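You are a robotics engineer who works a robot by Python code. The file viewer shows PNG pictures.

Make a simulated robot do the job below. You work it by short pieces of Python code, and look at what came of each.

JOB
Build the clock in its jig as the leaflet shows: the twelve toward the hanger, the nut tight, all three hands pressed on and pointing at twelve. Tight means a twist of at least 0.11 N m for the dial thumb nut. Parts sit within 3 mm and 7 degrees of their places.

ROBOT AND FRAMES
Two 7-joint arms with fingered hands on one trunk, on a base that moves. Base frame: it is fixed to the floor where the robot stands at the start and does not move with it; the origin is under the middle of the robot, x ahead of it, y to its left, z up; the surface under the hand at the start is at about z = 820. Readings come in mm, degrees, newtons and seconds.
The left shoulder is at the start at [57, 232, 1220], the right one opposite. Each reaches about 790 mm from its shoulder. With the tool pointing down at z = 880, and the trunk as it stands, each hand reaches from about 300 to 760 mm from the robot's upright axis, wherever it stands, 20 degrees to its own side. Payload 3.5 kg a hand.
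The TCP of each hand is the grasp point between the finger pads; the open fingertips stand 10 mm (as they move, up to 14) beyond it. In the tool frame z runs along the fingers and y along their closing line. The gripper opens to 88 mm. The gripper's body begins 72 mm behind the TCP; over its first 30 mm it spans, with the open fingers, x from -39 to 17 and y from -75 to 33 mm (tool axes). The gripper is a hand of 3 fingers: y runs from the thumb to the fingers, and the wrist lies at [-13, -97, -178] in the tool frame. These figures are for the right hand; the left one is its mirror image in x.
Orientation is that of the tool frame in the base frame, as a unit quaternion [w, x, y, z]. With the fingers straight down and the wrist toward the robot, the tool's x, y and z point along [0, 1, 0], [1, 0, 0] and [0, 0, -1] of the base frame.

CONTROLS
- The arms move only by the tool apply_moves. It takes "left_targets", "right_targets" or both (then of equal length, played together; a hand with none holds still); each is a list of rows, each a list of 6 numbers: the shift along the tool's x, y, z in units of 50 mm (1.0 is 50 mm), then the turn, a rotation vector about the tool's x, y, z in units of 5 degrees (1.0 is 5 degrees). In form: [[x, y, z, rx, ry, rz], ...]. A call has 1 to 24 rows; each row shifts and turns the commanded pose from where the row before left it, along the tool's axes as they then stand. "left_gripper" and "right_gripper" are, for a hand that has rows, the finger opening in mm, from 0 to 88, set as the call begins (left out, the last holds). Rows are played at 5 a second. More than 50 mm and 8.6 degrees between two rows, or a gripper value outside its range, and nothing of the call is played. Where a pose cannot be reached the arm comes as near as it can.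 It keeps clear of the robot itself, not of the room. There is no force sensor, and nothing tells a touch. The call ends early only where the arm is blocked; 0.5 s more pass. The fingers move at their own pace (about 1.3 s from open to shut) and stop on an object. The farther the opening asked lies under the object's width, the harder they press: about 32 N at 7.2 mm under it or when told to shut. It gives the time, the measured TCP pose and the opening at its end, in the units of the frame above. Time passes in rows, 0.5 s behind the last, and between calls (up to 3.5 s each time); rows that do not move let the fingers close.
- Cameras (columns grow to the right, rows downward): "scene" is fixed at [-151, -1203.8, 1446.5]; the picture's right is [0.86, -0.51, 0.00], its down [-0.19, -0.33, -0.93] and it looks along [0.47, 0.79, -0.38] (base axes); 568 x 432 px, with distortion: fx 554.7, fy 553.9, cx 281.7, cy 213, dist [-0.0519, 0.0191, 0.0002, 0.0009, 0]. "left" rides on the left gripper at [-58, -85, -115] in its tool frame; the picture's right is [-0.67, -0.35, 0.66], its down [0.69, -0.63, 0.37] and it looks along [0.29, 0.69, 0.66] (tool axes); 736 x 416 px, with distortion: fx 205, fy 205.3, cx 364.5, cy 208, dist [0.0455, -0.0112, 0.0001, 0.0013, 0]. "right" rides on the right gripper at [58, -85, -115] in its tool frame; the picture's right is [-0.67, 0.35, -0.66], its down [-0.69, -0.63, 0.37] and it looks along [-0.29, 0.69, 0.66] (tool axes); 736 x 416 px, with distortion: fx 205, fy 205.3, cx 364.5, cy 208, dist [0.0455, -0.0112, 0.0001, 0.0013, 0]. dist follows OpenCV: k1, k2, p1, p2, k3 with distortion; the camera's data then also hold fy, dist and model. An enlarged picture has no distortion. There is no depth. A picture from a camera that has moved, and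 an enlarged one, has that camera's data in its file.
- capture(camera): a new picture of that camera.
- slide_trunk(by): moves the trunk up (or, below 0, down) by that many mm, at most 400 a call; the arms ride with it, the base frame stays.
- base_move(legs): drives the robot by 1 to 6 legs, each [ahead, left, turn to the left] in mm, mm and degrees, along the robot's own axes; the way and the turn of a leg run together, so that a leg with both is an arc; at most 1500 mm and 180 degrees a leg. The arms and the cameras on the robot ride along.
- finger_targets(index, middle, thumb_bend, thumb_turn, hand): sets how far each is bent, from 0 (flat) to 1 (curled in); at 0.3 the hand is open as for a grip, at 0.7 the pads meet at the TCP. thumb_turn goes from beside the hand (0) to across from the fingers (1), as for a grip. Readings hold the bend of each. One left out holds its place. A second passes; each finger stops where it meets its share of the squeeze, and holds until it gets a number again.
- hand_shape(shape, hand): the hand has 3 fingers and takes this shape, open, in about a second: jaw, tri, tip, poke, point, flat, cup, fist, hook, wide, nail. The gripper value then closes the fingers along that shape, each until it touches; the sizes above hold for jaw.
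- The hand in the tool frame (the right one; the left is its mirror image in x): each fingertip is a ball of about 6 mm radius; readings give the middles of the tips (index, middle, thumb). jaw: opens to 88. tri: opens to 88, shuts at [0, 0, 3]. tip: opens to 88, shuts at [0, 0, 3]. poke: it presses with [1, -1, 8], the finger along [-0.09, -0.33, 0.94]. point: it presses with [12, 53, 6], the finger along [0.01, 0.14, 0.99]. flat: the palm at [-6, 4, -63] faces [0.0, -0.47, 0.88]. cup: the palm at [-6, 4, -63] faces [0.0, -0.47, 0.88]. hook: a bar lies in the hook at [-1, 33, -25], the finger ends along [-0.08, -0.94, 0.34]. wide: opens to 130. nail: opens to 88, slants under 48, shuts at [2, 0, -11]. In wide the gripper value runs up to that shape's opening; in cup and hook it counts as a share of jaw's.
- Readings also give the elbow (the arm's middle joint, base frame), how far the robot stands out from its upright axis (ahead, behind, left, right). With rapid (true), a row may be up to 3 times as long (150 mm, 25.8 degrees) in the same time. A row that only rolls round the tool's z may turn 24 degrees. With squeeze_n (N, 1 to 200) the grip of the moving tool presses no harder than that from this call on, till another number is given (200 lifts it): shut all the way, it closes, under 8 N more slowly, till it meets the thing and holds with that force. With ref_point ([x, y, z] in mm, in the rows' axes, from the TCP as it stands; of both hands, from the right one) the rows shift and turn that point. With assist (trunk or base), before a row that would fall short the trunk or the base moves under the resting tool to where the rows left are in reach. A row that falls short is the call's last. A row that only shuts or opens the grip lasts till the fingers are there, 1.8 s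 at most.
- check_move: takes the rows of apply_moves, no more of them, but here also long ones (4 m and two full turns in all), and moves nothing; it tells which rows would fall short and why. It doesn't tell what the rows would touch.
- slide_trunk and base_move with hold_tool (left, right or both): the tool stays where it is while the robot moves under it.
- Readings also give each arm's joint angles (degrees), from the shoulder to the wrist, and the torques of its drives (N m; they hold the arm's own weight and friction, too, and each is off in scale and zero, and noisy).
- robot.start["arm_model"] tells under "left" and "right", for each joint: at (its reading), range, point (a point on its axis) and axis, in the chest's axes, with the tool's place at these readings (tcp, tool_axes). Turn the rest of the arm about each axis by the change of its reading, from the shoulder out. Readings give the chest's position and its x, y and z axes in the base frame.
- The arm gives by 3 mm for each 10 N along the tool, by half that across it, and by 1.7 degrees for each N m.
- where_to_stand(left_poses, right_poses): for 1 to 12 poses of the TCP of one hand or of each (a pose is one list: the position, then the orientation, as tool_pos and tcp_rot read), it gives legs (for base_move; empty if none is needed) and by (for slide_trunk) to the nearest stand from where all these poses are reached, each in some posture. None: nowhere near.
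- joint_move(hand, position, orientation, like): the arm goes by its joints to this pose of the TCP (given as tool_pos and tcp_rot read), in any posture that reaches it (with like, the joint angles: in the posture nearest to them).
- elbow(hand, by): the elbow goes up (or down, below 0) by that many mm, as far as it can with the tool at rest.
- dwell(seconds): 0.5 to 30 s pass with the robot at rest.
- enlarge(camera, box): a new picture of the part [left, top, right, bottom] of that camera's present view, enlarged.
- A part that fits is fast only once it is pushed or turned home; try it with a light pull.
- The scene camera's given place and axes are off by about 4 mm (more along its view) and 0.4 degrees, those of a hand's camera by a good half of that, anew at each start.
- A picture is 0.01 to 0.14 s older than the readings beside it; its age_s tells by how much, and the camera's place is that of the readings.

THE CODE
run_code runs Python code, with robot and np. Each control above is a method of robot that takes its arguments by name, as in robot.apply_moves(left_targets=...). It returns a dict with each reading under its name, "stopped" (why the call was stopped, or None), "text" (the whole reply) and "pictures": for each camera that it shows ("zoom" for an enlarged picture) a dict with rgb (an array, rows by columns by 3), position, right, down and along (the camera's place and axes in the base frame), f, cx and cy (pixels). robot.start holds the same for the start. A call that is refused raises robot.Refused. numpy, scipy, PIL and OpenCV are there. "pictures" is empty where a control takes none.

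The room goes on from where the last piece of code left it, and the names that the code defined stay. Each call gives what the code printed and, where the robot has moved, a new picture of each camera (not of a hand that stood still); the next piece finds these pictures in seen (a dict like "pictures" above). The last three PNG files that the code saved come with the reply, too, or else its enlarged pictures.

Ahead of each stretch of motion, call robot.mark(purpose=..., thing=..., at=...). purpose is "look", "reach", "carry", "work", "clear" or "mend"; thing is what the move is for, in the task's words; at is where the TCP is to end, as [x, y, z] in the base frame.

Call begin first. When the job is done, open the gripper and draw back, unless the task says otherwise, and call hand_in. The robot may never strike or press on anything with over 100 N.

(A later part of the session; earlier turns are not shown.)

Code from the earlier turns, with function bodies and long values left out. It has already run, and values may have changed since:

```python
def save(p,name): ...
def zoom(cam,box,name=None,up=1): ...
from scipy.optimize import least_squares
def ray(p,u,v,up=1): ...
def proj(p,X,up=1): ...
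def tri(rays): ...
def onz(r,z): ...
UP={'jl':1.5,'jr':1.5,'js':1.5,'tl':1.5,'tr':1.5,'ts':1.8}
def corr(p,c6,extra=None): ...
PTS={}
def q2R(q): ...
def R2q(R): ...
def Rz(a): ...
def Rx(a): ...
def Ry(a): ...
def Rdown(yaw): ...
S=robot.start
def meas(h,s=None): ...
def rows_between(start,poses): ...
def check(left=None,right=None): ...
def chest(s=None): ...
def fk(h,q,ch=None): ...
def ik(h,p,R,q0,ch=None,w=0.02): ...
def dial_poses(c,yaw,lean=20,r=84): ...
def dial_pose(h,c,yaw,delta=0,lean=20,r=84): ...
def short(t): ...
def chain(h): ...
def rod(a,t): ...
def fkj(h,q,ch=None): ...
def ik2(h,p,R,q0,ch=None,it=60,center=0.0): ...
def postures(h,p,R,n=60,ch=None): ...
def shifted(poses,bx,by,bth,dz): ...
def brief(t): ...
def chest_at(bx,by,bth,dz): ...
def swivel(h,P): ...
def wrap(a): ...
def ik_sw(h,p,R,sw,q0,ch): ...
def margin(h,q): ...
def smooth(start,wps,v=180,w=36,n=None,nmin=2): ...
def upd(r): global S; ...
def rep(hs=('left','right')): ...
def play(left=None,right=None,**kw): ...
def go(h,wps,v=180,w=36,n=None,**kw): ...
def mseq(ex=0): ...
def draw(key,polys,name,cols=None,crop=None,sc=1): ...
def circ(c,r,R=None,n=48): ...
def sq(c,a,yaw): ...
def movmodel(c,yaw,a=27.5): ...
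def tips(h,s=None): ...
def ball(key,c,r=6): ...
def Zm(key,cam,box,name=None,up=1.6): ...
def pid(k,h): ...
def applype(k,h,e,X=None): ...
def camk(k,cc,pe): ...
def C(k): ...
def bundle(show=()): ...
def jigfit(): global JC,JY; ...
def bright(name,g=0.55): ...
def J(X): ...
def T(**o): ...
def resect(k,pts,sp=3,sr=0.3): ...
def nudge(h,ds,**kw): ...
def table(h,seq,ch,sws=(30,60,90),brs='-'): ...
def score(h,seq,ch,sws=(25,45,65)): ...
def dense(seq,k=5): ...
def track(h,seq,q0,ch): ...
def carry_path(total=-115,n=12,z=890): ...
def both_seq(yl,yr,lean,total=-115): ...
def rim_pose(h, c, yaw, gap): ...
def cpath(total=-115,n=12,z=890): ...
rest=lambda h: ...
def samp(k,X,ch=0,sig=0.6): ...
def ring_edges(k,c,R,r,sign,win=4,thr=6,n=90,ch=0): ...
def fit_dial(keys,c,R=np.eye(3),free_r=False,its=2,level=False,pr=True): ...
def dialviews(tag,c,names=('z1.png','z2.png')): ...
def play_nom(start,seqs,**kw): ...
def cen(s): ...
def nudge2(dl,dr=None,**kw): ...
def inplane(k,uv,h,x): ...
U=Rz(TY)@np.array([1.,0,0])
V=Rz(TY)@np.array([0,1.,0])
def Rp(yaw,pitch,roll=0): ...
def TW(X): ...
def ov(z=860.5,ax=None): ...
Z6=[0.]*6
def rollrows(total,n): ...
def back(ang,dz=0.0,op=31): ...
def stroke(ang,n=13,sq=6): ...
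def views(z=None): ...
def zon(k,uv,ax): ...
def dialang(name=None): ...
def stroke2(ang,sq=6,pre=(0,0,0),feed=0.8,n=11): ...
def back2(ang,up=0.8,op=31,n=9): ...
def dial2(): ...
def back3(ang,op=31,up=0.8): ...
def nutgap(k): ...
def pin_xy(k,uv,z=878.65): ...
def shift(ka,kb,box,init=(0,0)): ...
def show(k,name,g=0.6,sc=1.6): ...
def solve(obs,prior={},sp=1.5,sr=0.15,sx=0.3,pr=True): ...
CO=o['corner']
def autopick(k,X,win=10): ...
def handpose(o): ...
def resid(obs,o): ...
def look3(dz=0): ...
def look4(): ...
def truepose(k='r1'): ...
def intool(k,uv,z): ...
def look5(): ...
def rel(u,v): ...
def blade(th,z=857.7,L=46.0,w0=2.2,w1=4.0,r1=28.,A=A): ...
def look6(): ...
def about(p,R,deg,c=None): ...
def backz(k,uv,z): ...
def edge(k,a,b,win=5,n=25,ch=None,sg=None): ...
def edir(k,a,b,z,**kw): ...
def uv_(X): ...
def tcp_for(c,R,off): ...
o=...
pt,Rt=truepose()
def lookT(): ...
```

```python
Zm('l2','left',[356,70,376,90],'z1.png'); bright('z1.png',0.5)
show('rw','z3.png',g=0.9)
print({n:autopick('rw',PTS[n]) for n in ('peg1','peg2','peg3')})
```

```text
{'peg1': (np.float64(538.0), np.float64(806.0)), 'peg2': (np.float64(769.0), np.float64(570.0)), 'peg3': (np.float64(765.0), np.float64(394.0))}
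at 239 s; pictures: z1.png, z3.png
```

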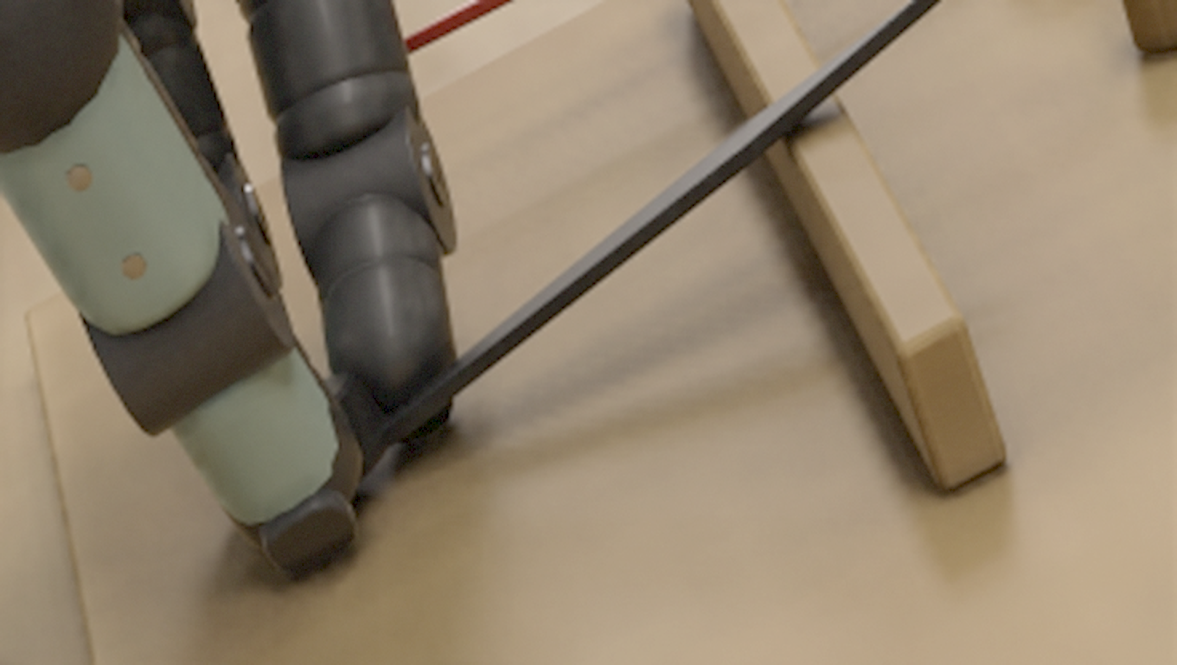

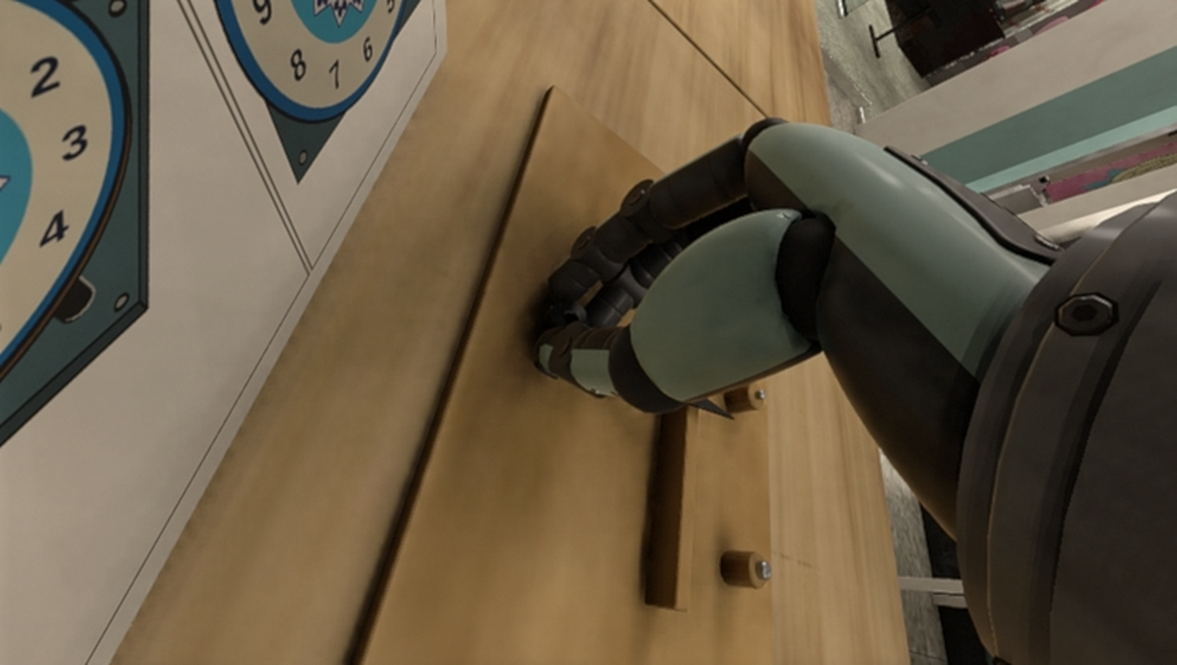

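```python
o=solve(dict(hub=dict(r1=(520,343),s1=(608,353)),tip=dict(l1=(716,171),s1=(73,506),rw=(733,417)),
 peg2=dict(l1=(951,203),rw=(766,570)),peg3=dict(l1=(851,76),s1=(69,701),rw=(761,395)),
 middle=dict(r1=(708,338),l2=(392,368),s1=(596,428)), thumb=dict(s1=(530,305),r1=(403,520),l2=(288,490))),prior={n:PTS[n] for n in ('peg2','peg3')},sx=0.3)
pt,Rt=truepose(); print(pt)
def inT(X): return np.round(Rt.T@(X-pt),1)
print({n:inT(o[n]) for n in ('hub','tip','middle','thumb')})
print('index', [(z,intool('r1',(487,140),z)) for z in (3,4)])
# hub normal from the top rim in r1
rim=np.array([(412,262),(404,310),(408,370),(422,398),(566,253),(607,290),(620,335),(634,372)],float)
def fitrim(k,rim,c0,r=5.45):
    def f(x):
        n=np.array([x[0],x[1],1.]); n/=np.linalg.norm(n); out=[]
        for uv in rim:
            o_,d=ray(C(k),*uv,UP[k]); P=o_+d*((c0-o_)@n)/(d@n); out.append(np.linalg.norm(P-c0)-x[2])
        return out
    s=least_squares(f,[0.2,0,r]); n=np.array([s.x[0],s.x[1],1.]); return n/np.linalg.norm(n),s.x[2],np.round(s.fun,2)
print(fitrim('r1',rim,o['hub']))
d=o['tip']-o['hub']; print(np.degrees(np.arctan2(d[1],d[0])),d)
```

```text
('right', 534.0, -444.6, 836.7) [-0.75  0.55 -0.5   0.11  0.12  0.38]
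('left', 444.3, -23.1, 866.5) [ 0.82  0.98  0.6  -0.11 -0.25 -0.13]
{'hub': array([ 535.68, -443.3 ,  833.47]), 'tip': array([ 471.01, -451.08,  842.96]), 'peg2': array([ 441.95, -417.91,  840.43]), 'peg3': array([ 455.13, -471.3 ,  840.41]), 'middle': array([ 526.95, -451.19,  832.98]), 'thumb': array([ 536.21, -432.9 ,  832.44])} rms 1.51 max 4.3
[ 534.38 -441.83  836.06]
{'hub': array([1.3, 1.4, 2.6]), 'tip': array([-63.2,  10.7,  -6.7]), 'middle': array([-7.2,  9.5,  3.1]), 'thumb': array([ 1.6, -9. ,  3.6])}
index [(3, array([7.5 , 9.05, 3.  ])), (4, array([7.08, 9.86, 4.  ]))]
(array([ 0.19, -0.07,  0.98]), np.float64(6.100171905472956), array([ 0.15, -0.1 ,  0.27,  0.28, -0.2 ,  0.06, -0.44, -0.01]))
-173.14203951382228 [-64.67  -7.78   9.48]
at 239 s; pictures: none, as the robot has not moved
```

```python
p,R=meas('right')
def at_(u,v,z): X=CO+u*U+v*V; X[2]=z; return X
wp=[(p+7*U+2*V,Rz(18)@R),(p+15*U+14*V,Rz(56)@R)]
robot.mark(purpose='carry',thing='minute hand',at=[float(v) for v in at_(130,-90,836)])
go('right',wp,w=33)
rep(['right']); print(S['right_joint torques'])
def lookT():
    Zm('r1','right',[335,222,380,262],'z2.png'); Zm('s1','scene',[350,288,398,324],'z3.png',up=1.8); Zm('l1','left',[345,55,395,100],'z1.png'); Zm('rw','right',[260,120,460,380],None)
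    for n in ('z1.png','z2.png','z3.png'): bright(n,0.65)
lookT()
```

```text
right [ 546.5 -426.1  836.4] yaw -35.7 z-axis [0.0, -0.004, -1.0] w 6.5 q [44.3, 65.2, -57.3, 85.3, 54.9, -70.0, 100.0] 
   tips [[8.4, 8.5, 3.2], [-7.0, 8.2, 2.7], [0.4, -10.2, 3.5]] [0.67, 0.68, 0.67, 1.0]
t 241.7 stopped None chest [-2.2, -1.7, 1205.1]
[10.43, 9.58, 5.99, 0.43, -0.15, 0.16, 0.05]
at 242 s; pictures: scene, right, z1.png, z2.png, z3.png
```

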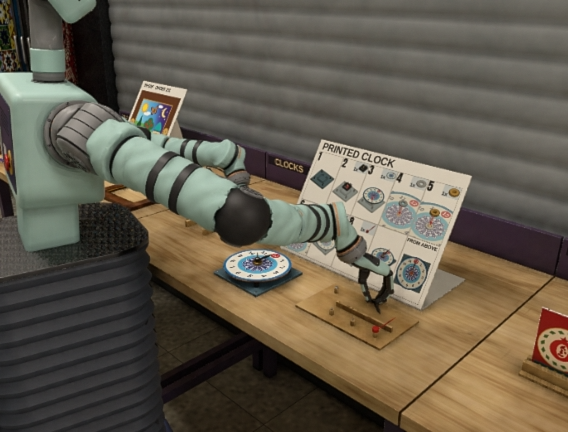

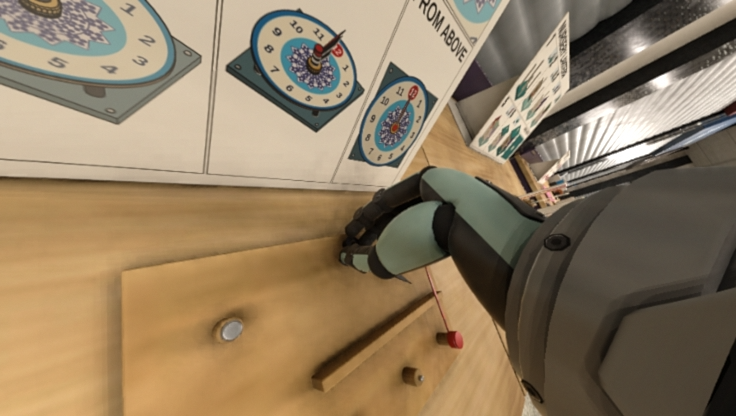

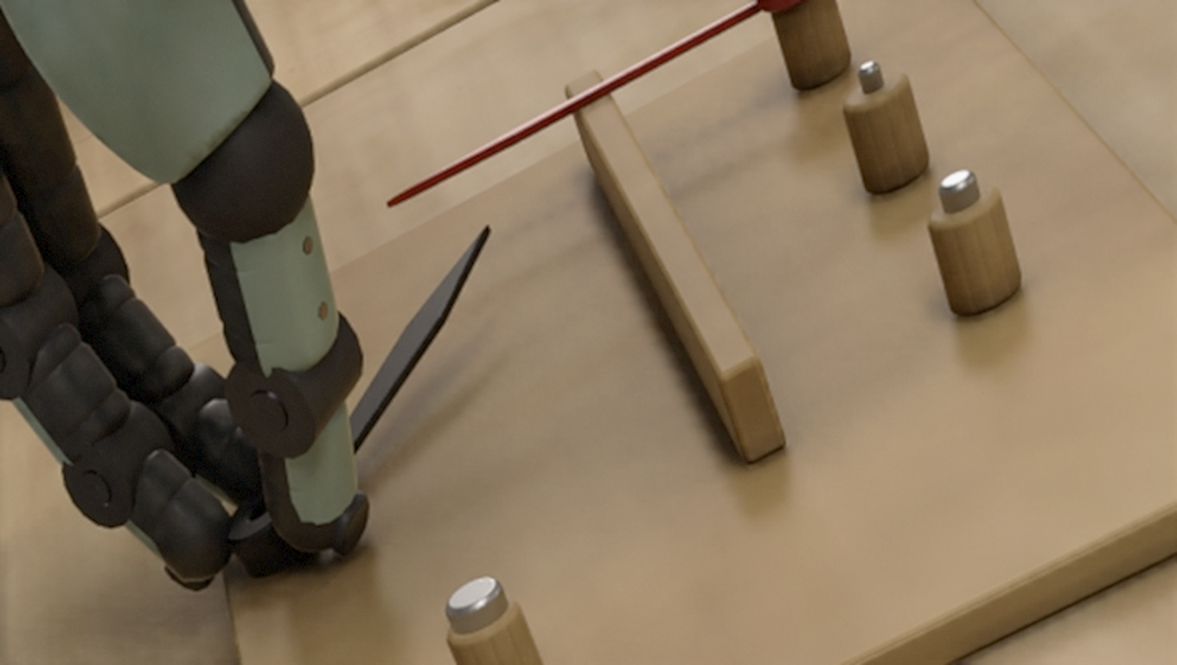

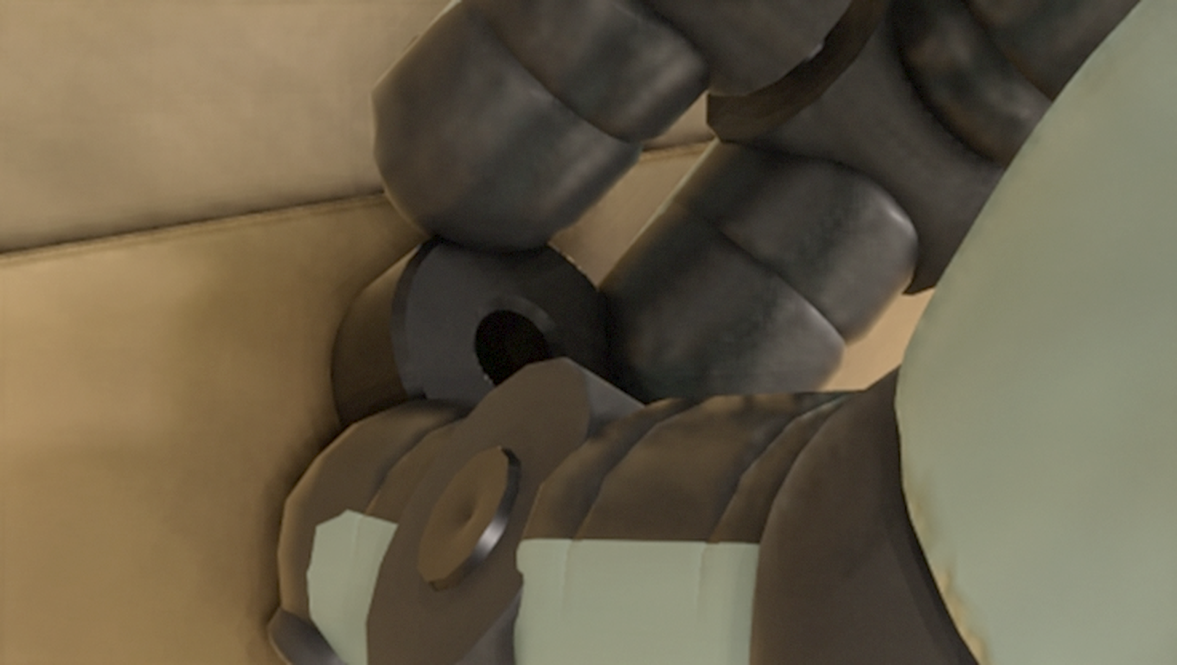

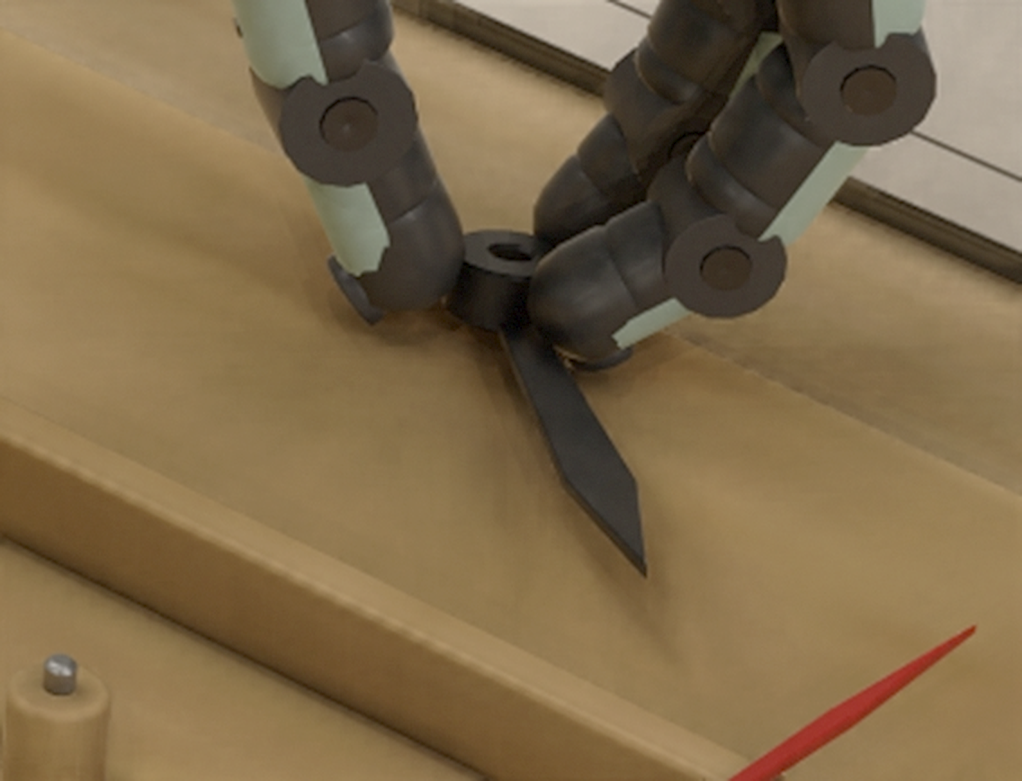

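```python
print({n:autopick('rw',PTS[n]) for n in ('peg1','peg2','peg3','sechub')}); show('rw','z1.png',g=0.9)
o=solve(dict(hub=dict(r1=(518,340),s1=(508,250),l1=(256,514)),tip=dict(l1=(488,229),s1=(644,570)),
 peg2=dict(l1=(958,179)),peg3=dict(l1=(869,67),s1=(60,662)),peg1=dict(l1=(474,594))),prior={n:PTS[n] for n in ('peg1','peg2','peg3')},sx=0.3)
d=o['tip']-o['hub']; print(np.degrees(np.arctan2(d[1],d[0])),d,uv_(o['hub']))
for k,uv in (('r1',(0,260)),('r1',(380,198)),('r1',(700,148)),('l1',(228,590)),('l1',(238,660))):
    print(k,uv_(onz(ray(C(k),*uv,UP[k]),825.9)))
pt,Rt=truepose(); print(uv_(pt),inT(o['hub']))
```

```text
{'peg1': (np.float64(260.0), np.float64(541.0)), 'peg2': (np.float64(607.0), np.float64(837.0)), 'peg3': (np.float64(749.0), np.float64(664.0)), 'sechub': (np.float64(843.0), np.float64(566.0))}
('right', 546.5, -426.1, 836.4) [ 0.2   0.62 -0.45  0.   -0.    0.  ]
('left', 444.4, -23.2, 866.4) [ 0.18 -0.49  0.41 -0.07  0.03  0.01]
{'hub': array([ 547.66, -425.21,  832.78]), 'tip': array([ 515.88, -483.06,  837.21]), 'peg2': array([ 441.9 , -417.97,  840.39]), 'peg3': array([ 455.21, -471.25,  840.34]), 'peg1': array([ 502.43, -351.58,  840.49])} rms 0.21 max 0.6
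-118.78007429445155 [-31.78 -57.86   4.43] [ 124.9 -112.1  832.8]
r1 [133.6 -91.  825.9]
r1 [ 133.7 -112.2  825.9]
r1 [ 133.6 -133.9  825.9]
l1 [ 133.1 -111.1  825.9]
l1 [133.6 -85.6 825.9]
[ 122.8 -112.4  835.3] [1.9 1.2 2.5]
at 242 s; pictures: z1.png
```

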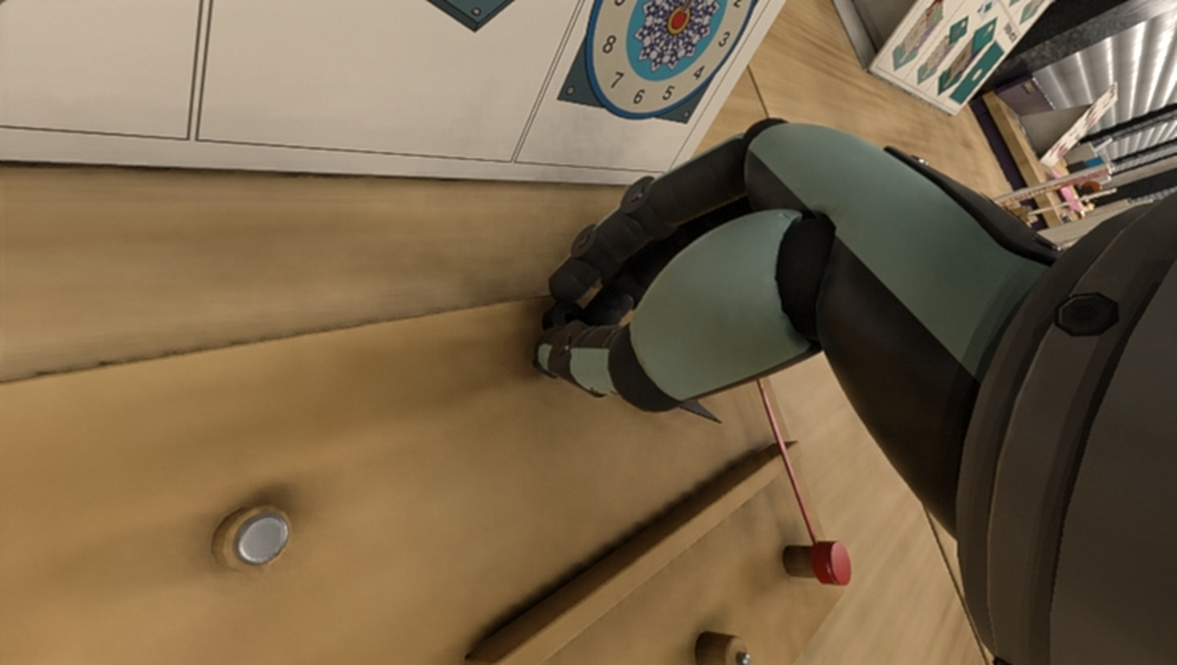

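```python
p,R=meas('right')
go('right',[(p+6.2*U+6*V+[0,0,0.2],Rz(44)@R)],w=34)
rep(['right'])
def lookT():
    Zm('r1','right',[335,222,380,262],'z2.png'); Zm('s1','scene',[358,286,406,322],'z3.png',up=1.8); Zm('l1','left',[345,58,393,103],'z1.png'); Zm('rw','right',[260,120,460,380],None)
    for n in ('z1.png','z2.png','z3.png'): bright(n,0.65)
lookT()
```

```text
right [ 550.1 -419.1  836.6] yaw 8.2 z-axis [-0.001, -0.002, -1.0] w 5.4 q [47.7, 71.2, -65.6, 78.5, 80.4, -32.7, 26.5] 
   tips [[8.4, 8.5, 3.2], [-6.9, 7.5, 4.3], [1.2, -10.2, 2.6]] [0.67, 0.68, 0.68, 1.0]
t 244.0 stopped None chest [-2.4, -1.9, 1205.1]
at 244 s; pictures: scene, right, z1.png, z2.png, z3.png
```

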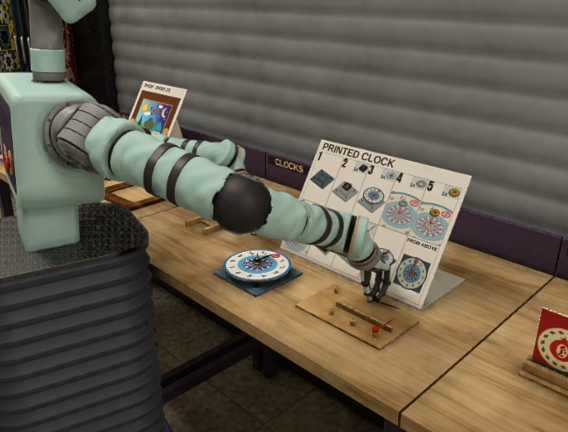

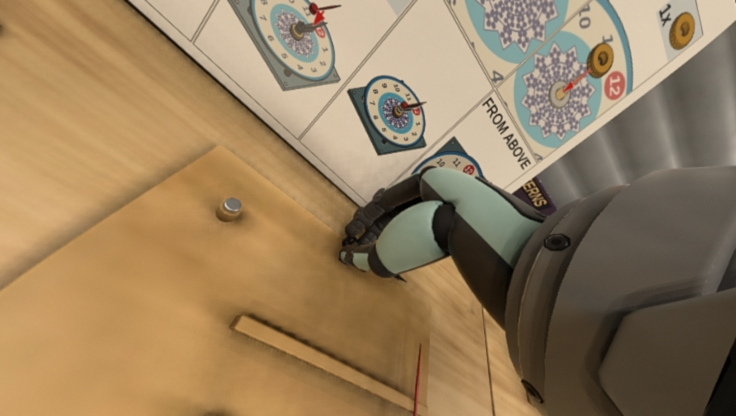

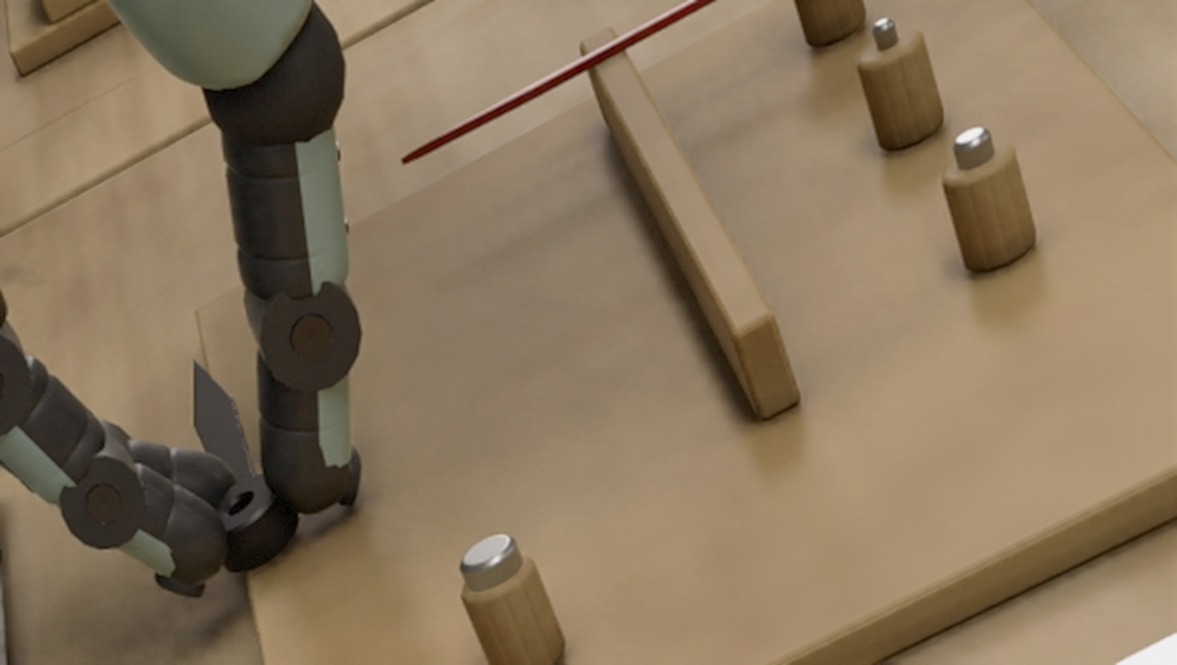

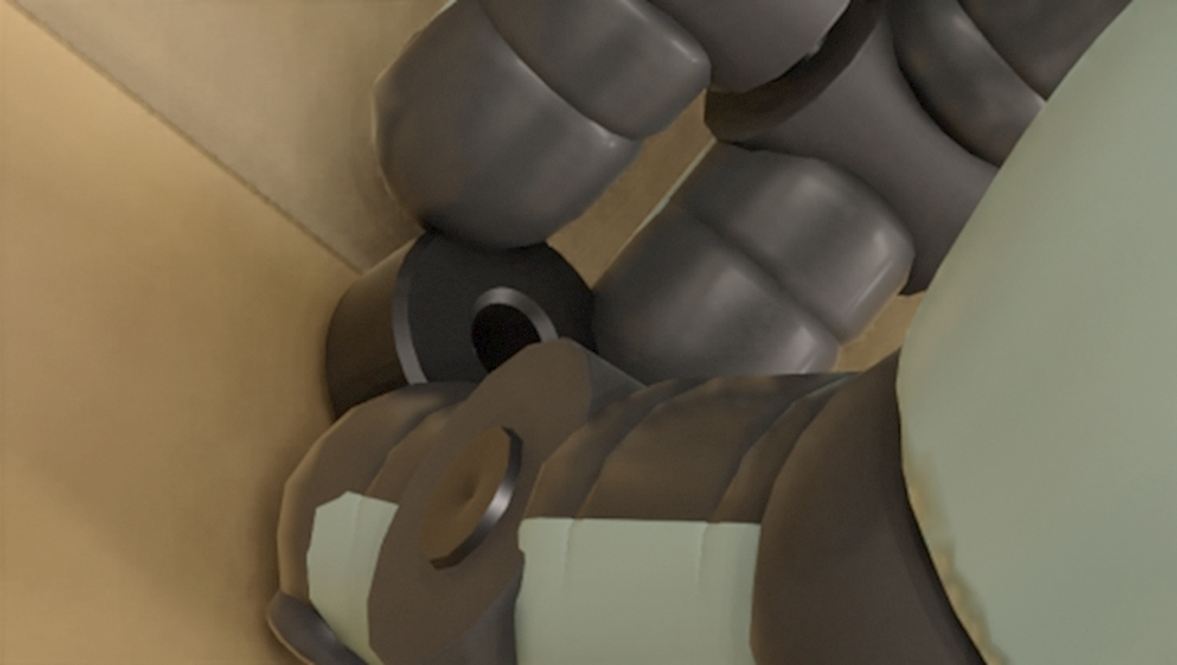

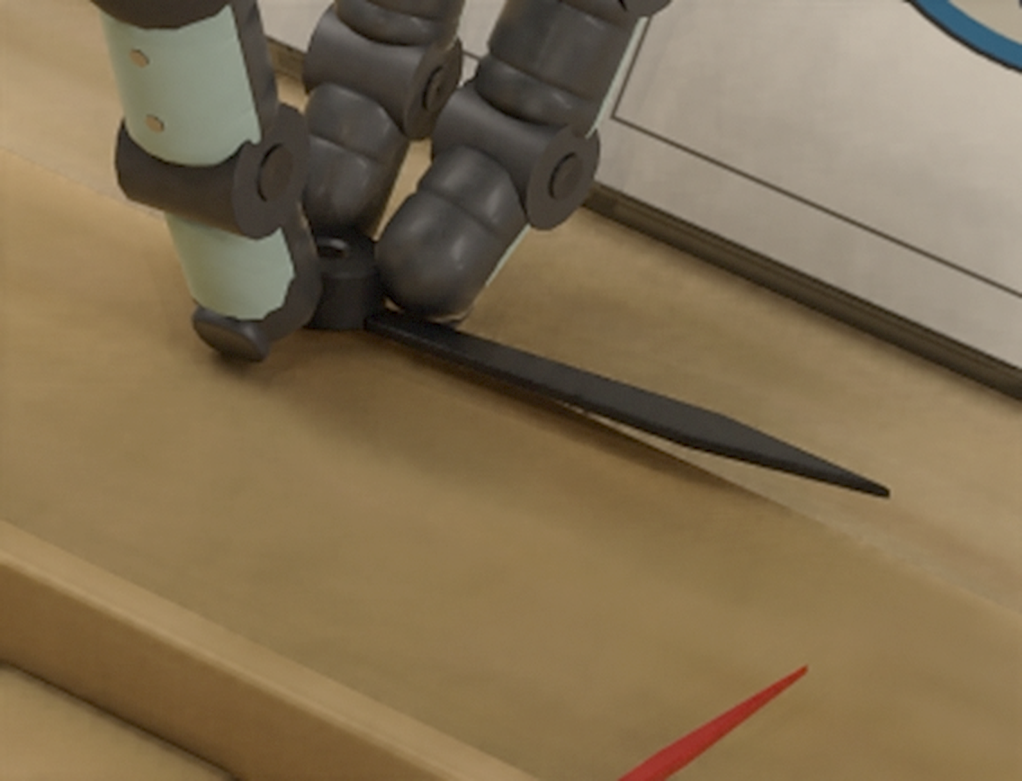

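```python
o=solve(dict(hub=dict(r1=(514,331),s1=(333,247),l1=(243,501)),tip=dict(l1=(196,362),s1=(887,490)),
 peg2=dict(l1=(972,136)),peg3=dict(l1=(883,24)),peg1=dict(l1=(487,552)),sectip=dict(l1=(404,159),s1=(806,668)),
 index=dict(r1=(490,135),l1=(192,548),s1=(340,190)),middle=dict(r1=(698,318),s1=(428,268)),thumb=dict(l1=(305,470),s1=(268,292))),prior={n:PTS[n] for n in ('peg1','peg2','peg3','sectip')},sx=0.3)
d=o['tip']-o['hub']; print(np.degrees(np.arctan2(d[1],d[0])),d); print({n:uv_(o[n]) for n in ('hub','tip','index','middle','thumb')})
for k,uv in (('r1',(20,0)),('r1',(355,272)),('l1',(248,590)),('l1',(262,660)),('l1',(197,313))):
    print(k,uv_(onz(ray(C(k),*uv,UP[k]),825.9)))
pt,Rt=truepose(); print(uv_(pt),inT(o['hub']))
```

```text
('right', 550.1, -419.1, 836.6) [ 0.13 -1.25 -0.81  0.11  0.04 -0.1 ]
('left', 444.3, -23.3, 866.5) [ 0.04  0.06  0.81 -0.03 -0.07  0.03]
{'hub': array([ 551.86, -418.28,  832.94]), 'tip': array([ 570.15, -481.04,  832.49]), 'peg2': array([ 441.93, -417.97,  840.42]), 'peg3': array([ 455.23, -471.27,  840.33]), 'peg1': array([ 502.61, -351.56,  840.55]), 'sectip': array([ 534.87, -508.22,  838.72]), 'index': array([ 558.42, -411.36,  833.01]), 'middle': array([ 560.49, -425.19,  832.89]), 'thumb': array([ 541.81, -421.33,  832.65])} rms 1.54 max 5.5
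-73.74914652463706 [ 18.3  -62.77  -0.44]
{'hub': array([ 130.7, -106.4,  832.9]), 'tip': array([ 133.3, -171.7,  832.5]), 'index': array([ 138.7, -101.3,  833. ]), 'middle': array([ 137.4, -115.2,  832.9]), 'thumb': array([ 120.2, -106.9,  832.6])}
r1 [133.3 -80.4 825.9]
r1 [ 132.7 -101.1  825.9]
l1 [133.8 -95.9 825.9]
l1 [133.7 -70.9 825.9]
l1 [ 133.5 -216.3  825.9]
[ 128.5 -107.3  835.8] [1.1 2.1 2.9]
at 244 s; pictures: none, as the robot has not moved
```

```python
p,Rt=meas('right'); ax=Rt[:,0]; ay=Rt[:,1]
robot.mark(purpose='reach',thing='minute hand',at=[float(v) for v in p+[1,0,-2.5]])
rows=[[0,0,0.3,0,0,0]]+[[*(0.4*ay[:2]),dz,*(ax*a)] for dz,a in ((-0.5,3.0),(-1.1,4.2),(-1.1,3.0))]
nudge('right',rows,grip=14,squeeze_n=200)
rep(['right']); lookT()
```

```text
right [ 551.  -418.7  834.1] yaw 7.9 z-axis [-0.176, -0.026, -0.984] w 12.9 q [53.3, 66.8, -67.6, 70.6, 93.8, -46.8, 21.4] 
   tips [[8.5, 12.7, 3.0], [-7.0, 12.8, 3.7], [-0.2, -13.8, 3.3]] [0.63, 0.63, 0.65, 1.0]
t 245.9 stopped None chest [-2.0, -1.7, 1205.1]
at 246 s; pictures: scene, right, z1.png, z2.png, z3.png
```

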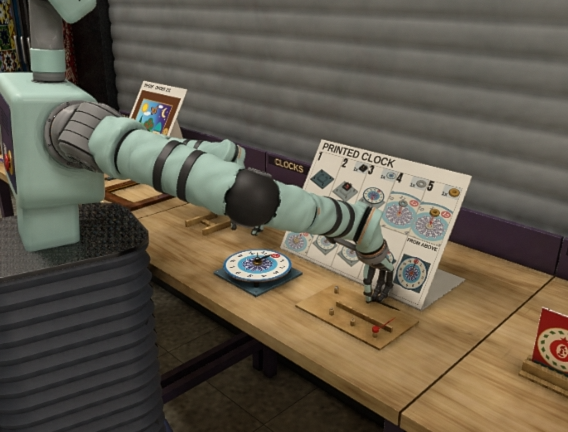

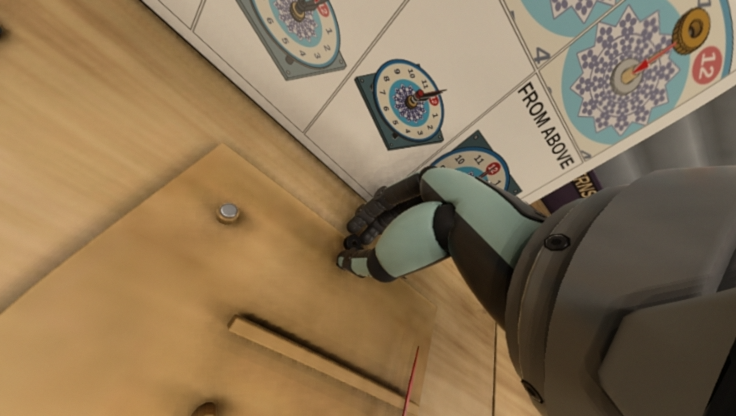

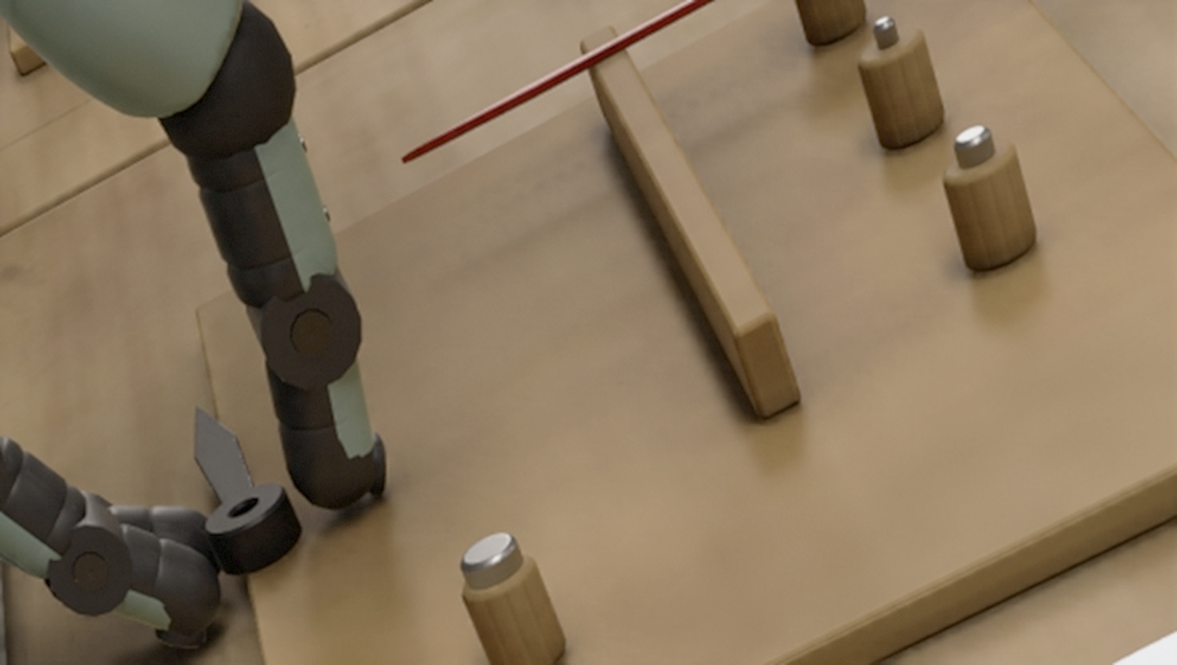

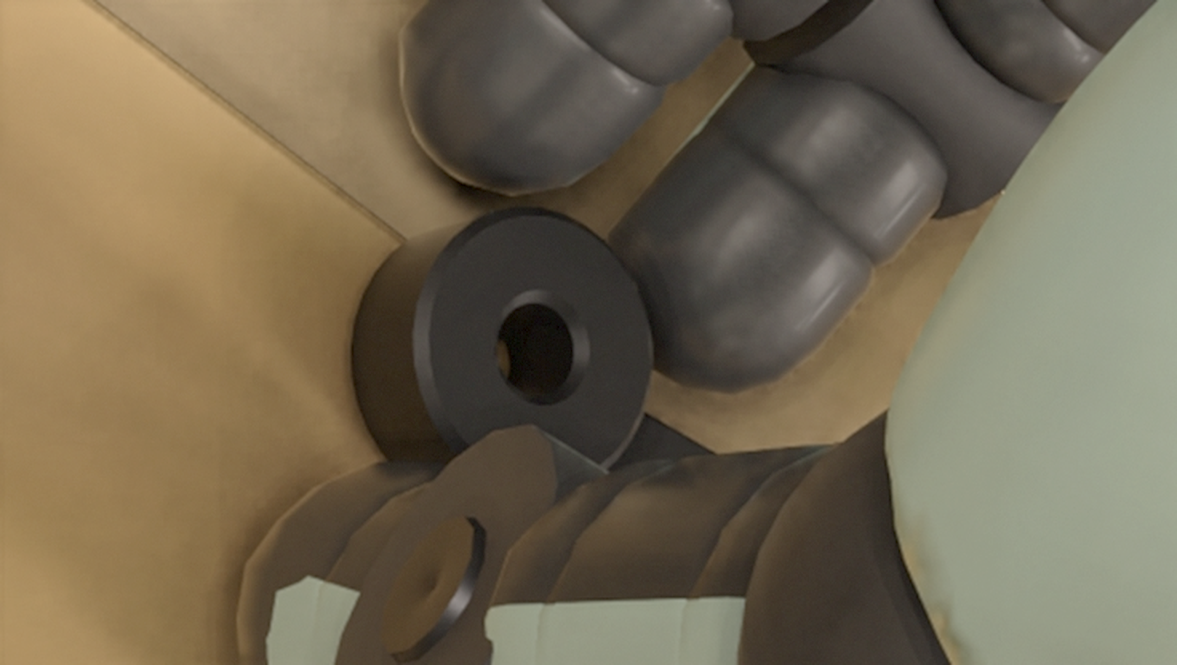

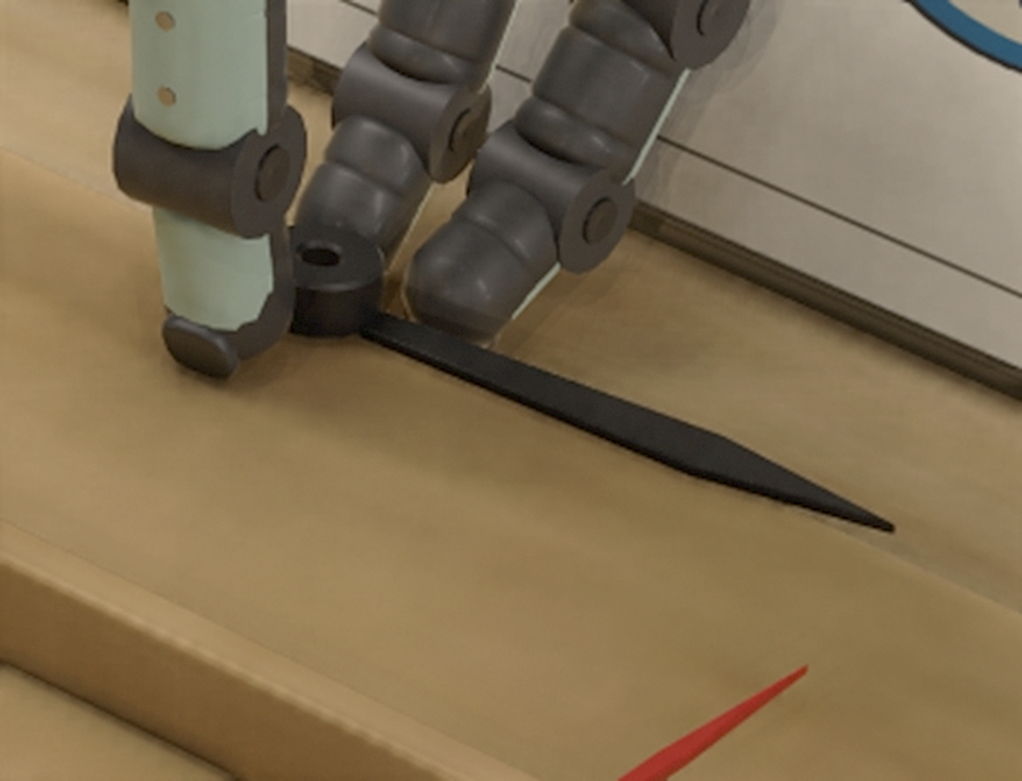

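```python
nudge('right',[[0,0,-0.4]],grip=0,squeeze_n=3)
print(S['t'],S['right_gripper_width'])
if S['right_gripper_width']>9: upd(robot.apply_moves(right_targets=[Z6]))
rep(['right']); lookT()
```

```text
246.8 9.2
right [ 551.2 -418.5  834.2] yaw 7.9 z-axis [-0.175, -0.028, -0.984] w 9.4 q [53.3, 66.8, -67.6, 70.7, 93.6, -46.8, 21.5] 
   tips [[6.3, 9.4, 2.7], [-6.1, 9.2, 3.2], [0.4, -9.7, 1.7]] [0.66, 0.67, 0.65, 1.0]
t 247.0 stopped None chest [-2.1, -1.8, 1205.1]
at 247 s; pictures: scene, right, z1.png, z2.png, z3.png
```

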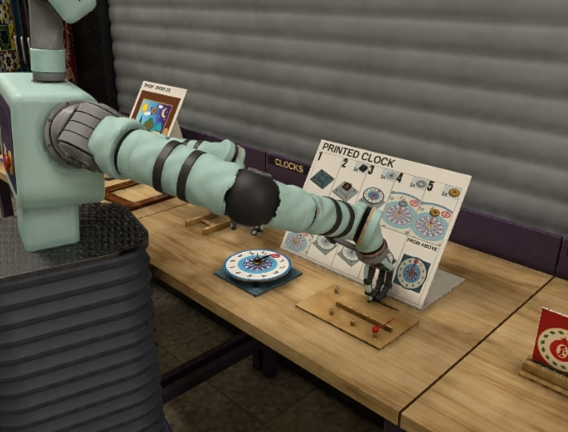

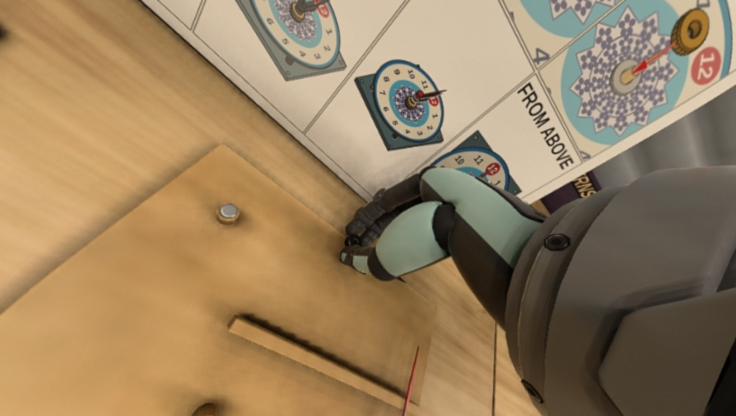

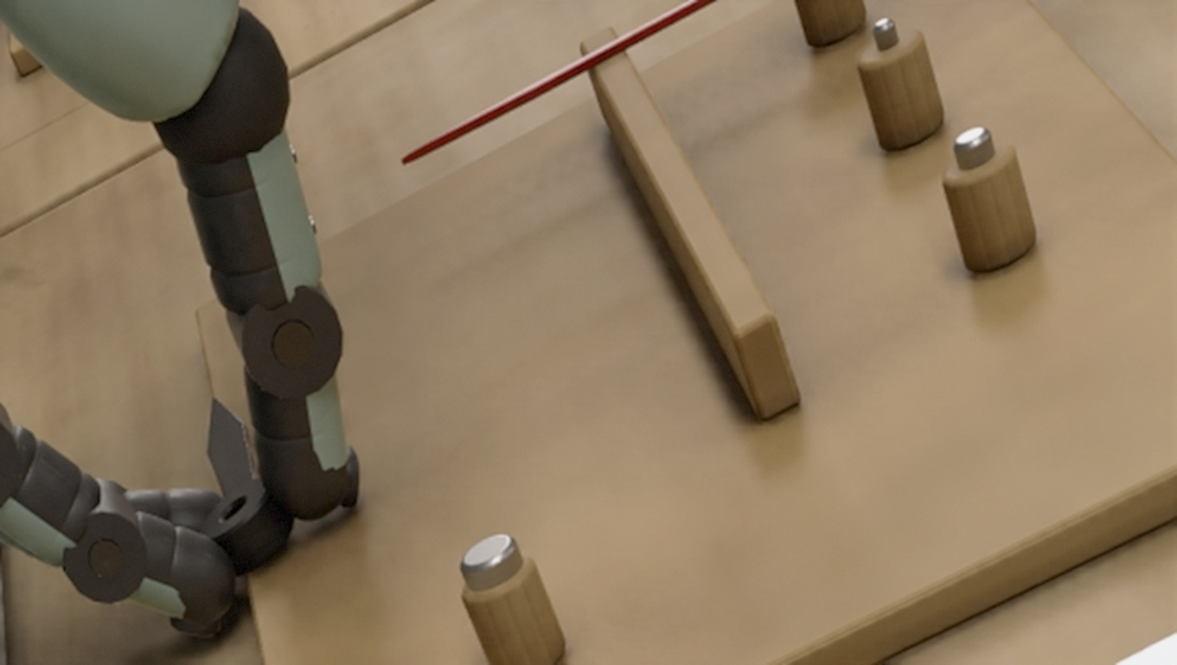

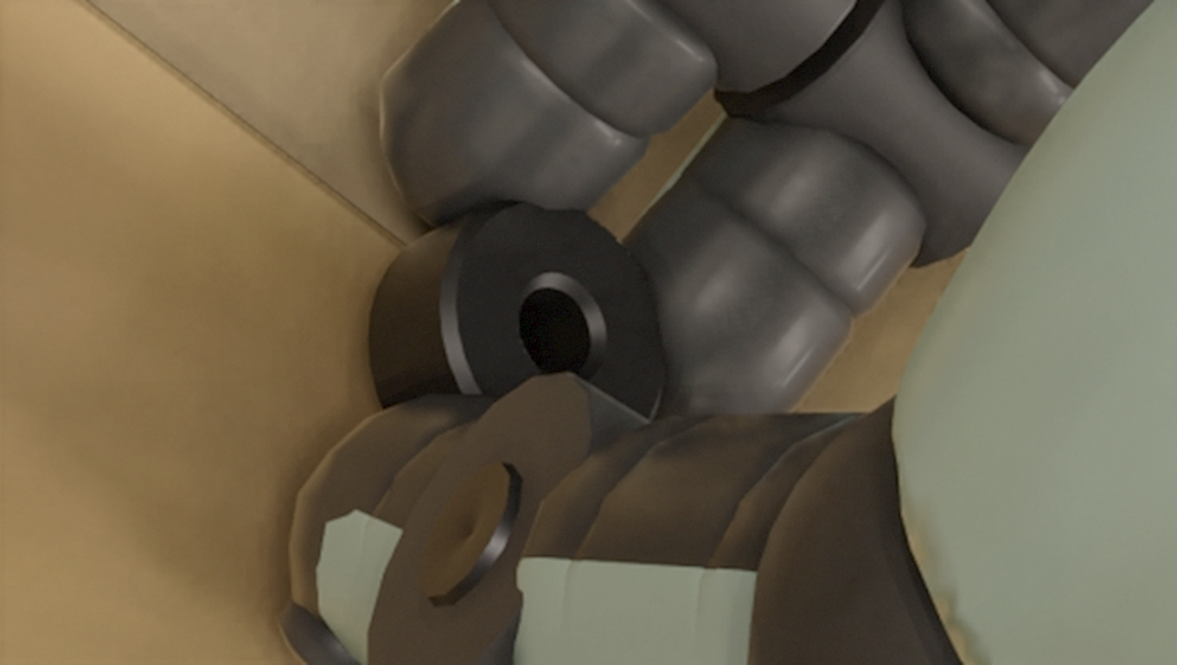

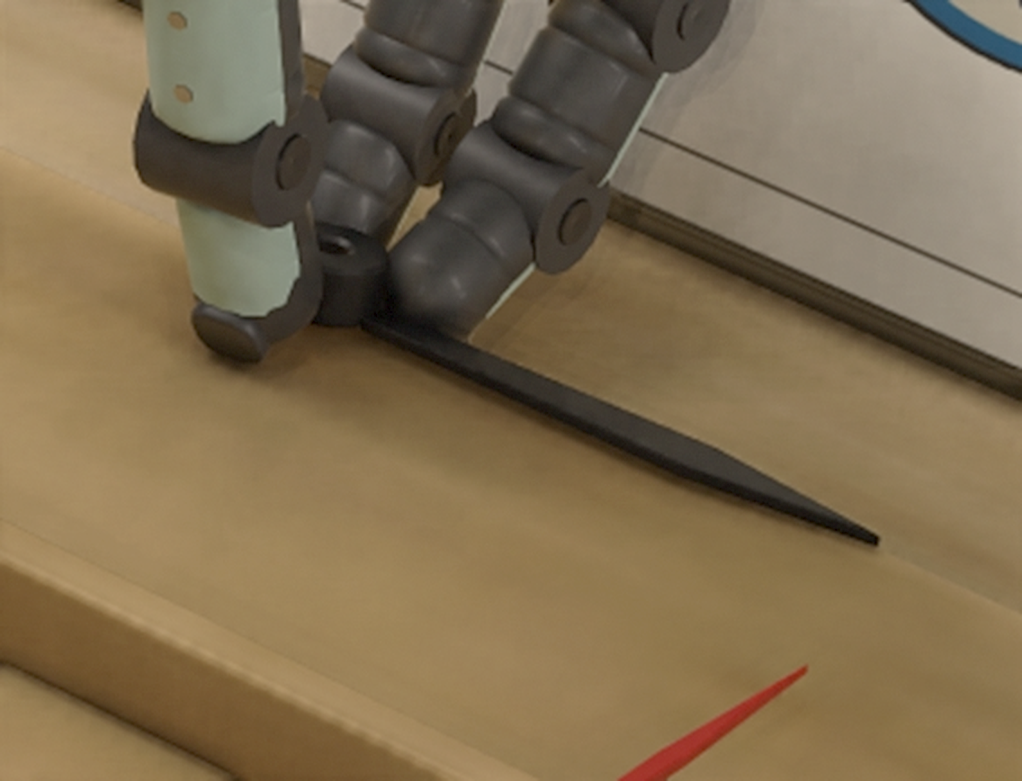

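```python
robot.mark(purpose='carry',thing='minute hand',at=[398.5,-181,872])
p,Rt=meas('right'); ax=Rt[:,0]
nudge('right',[[0,0,3,0,0,0],[-1,1,7,*(-ax*2.5)],[-3,3,9,*(-ax*3)]])
rep(['right'])
Zm('r1','right',[335,222,380,262],'z2.png'); Zm('s1','scene',[358,279,406,315],'z3.png',up=1.8); Zm('l1','left',[345,50,393,95],'z1.png'); Zm('rt','right',[345,235,425,305],None)
for n in ('z1.png','z2.png','z3.png'): bright(n,0.65)
```

```text
right [ 548.8 -416.   852.8] yaw 7.9 z-axis [-0.077, -0.015, -0.997] w 9.5 q [51.2, 71.8, -66.5, 79.2, 86.1, -40.7, 27.3] 
   tips [[6.3, 9.4, 2.7], [-6.1, 9.2, 3.2], [0.4, -9.7, 1.7]] [0.66, 0.67, 0.65, 1.0]
t 248.1 stopped None chest [-2.5, -1.3, 1204.6]
at 248 s; pictures: scene, right, z1.png, z2.png, z3.png
```

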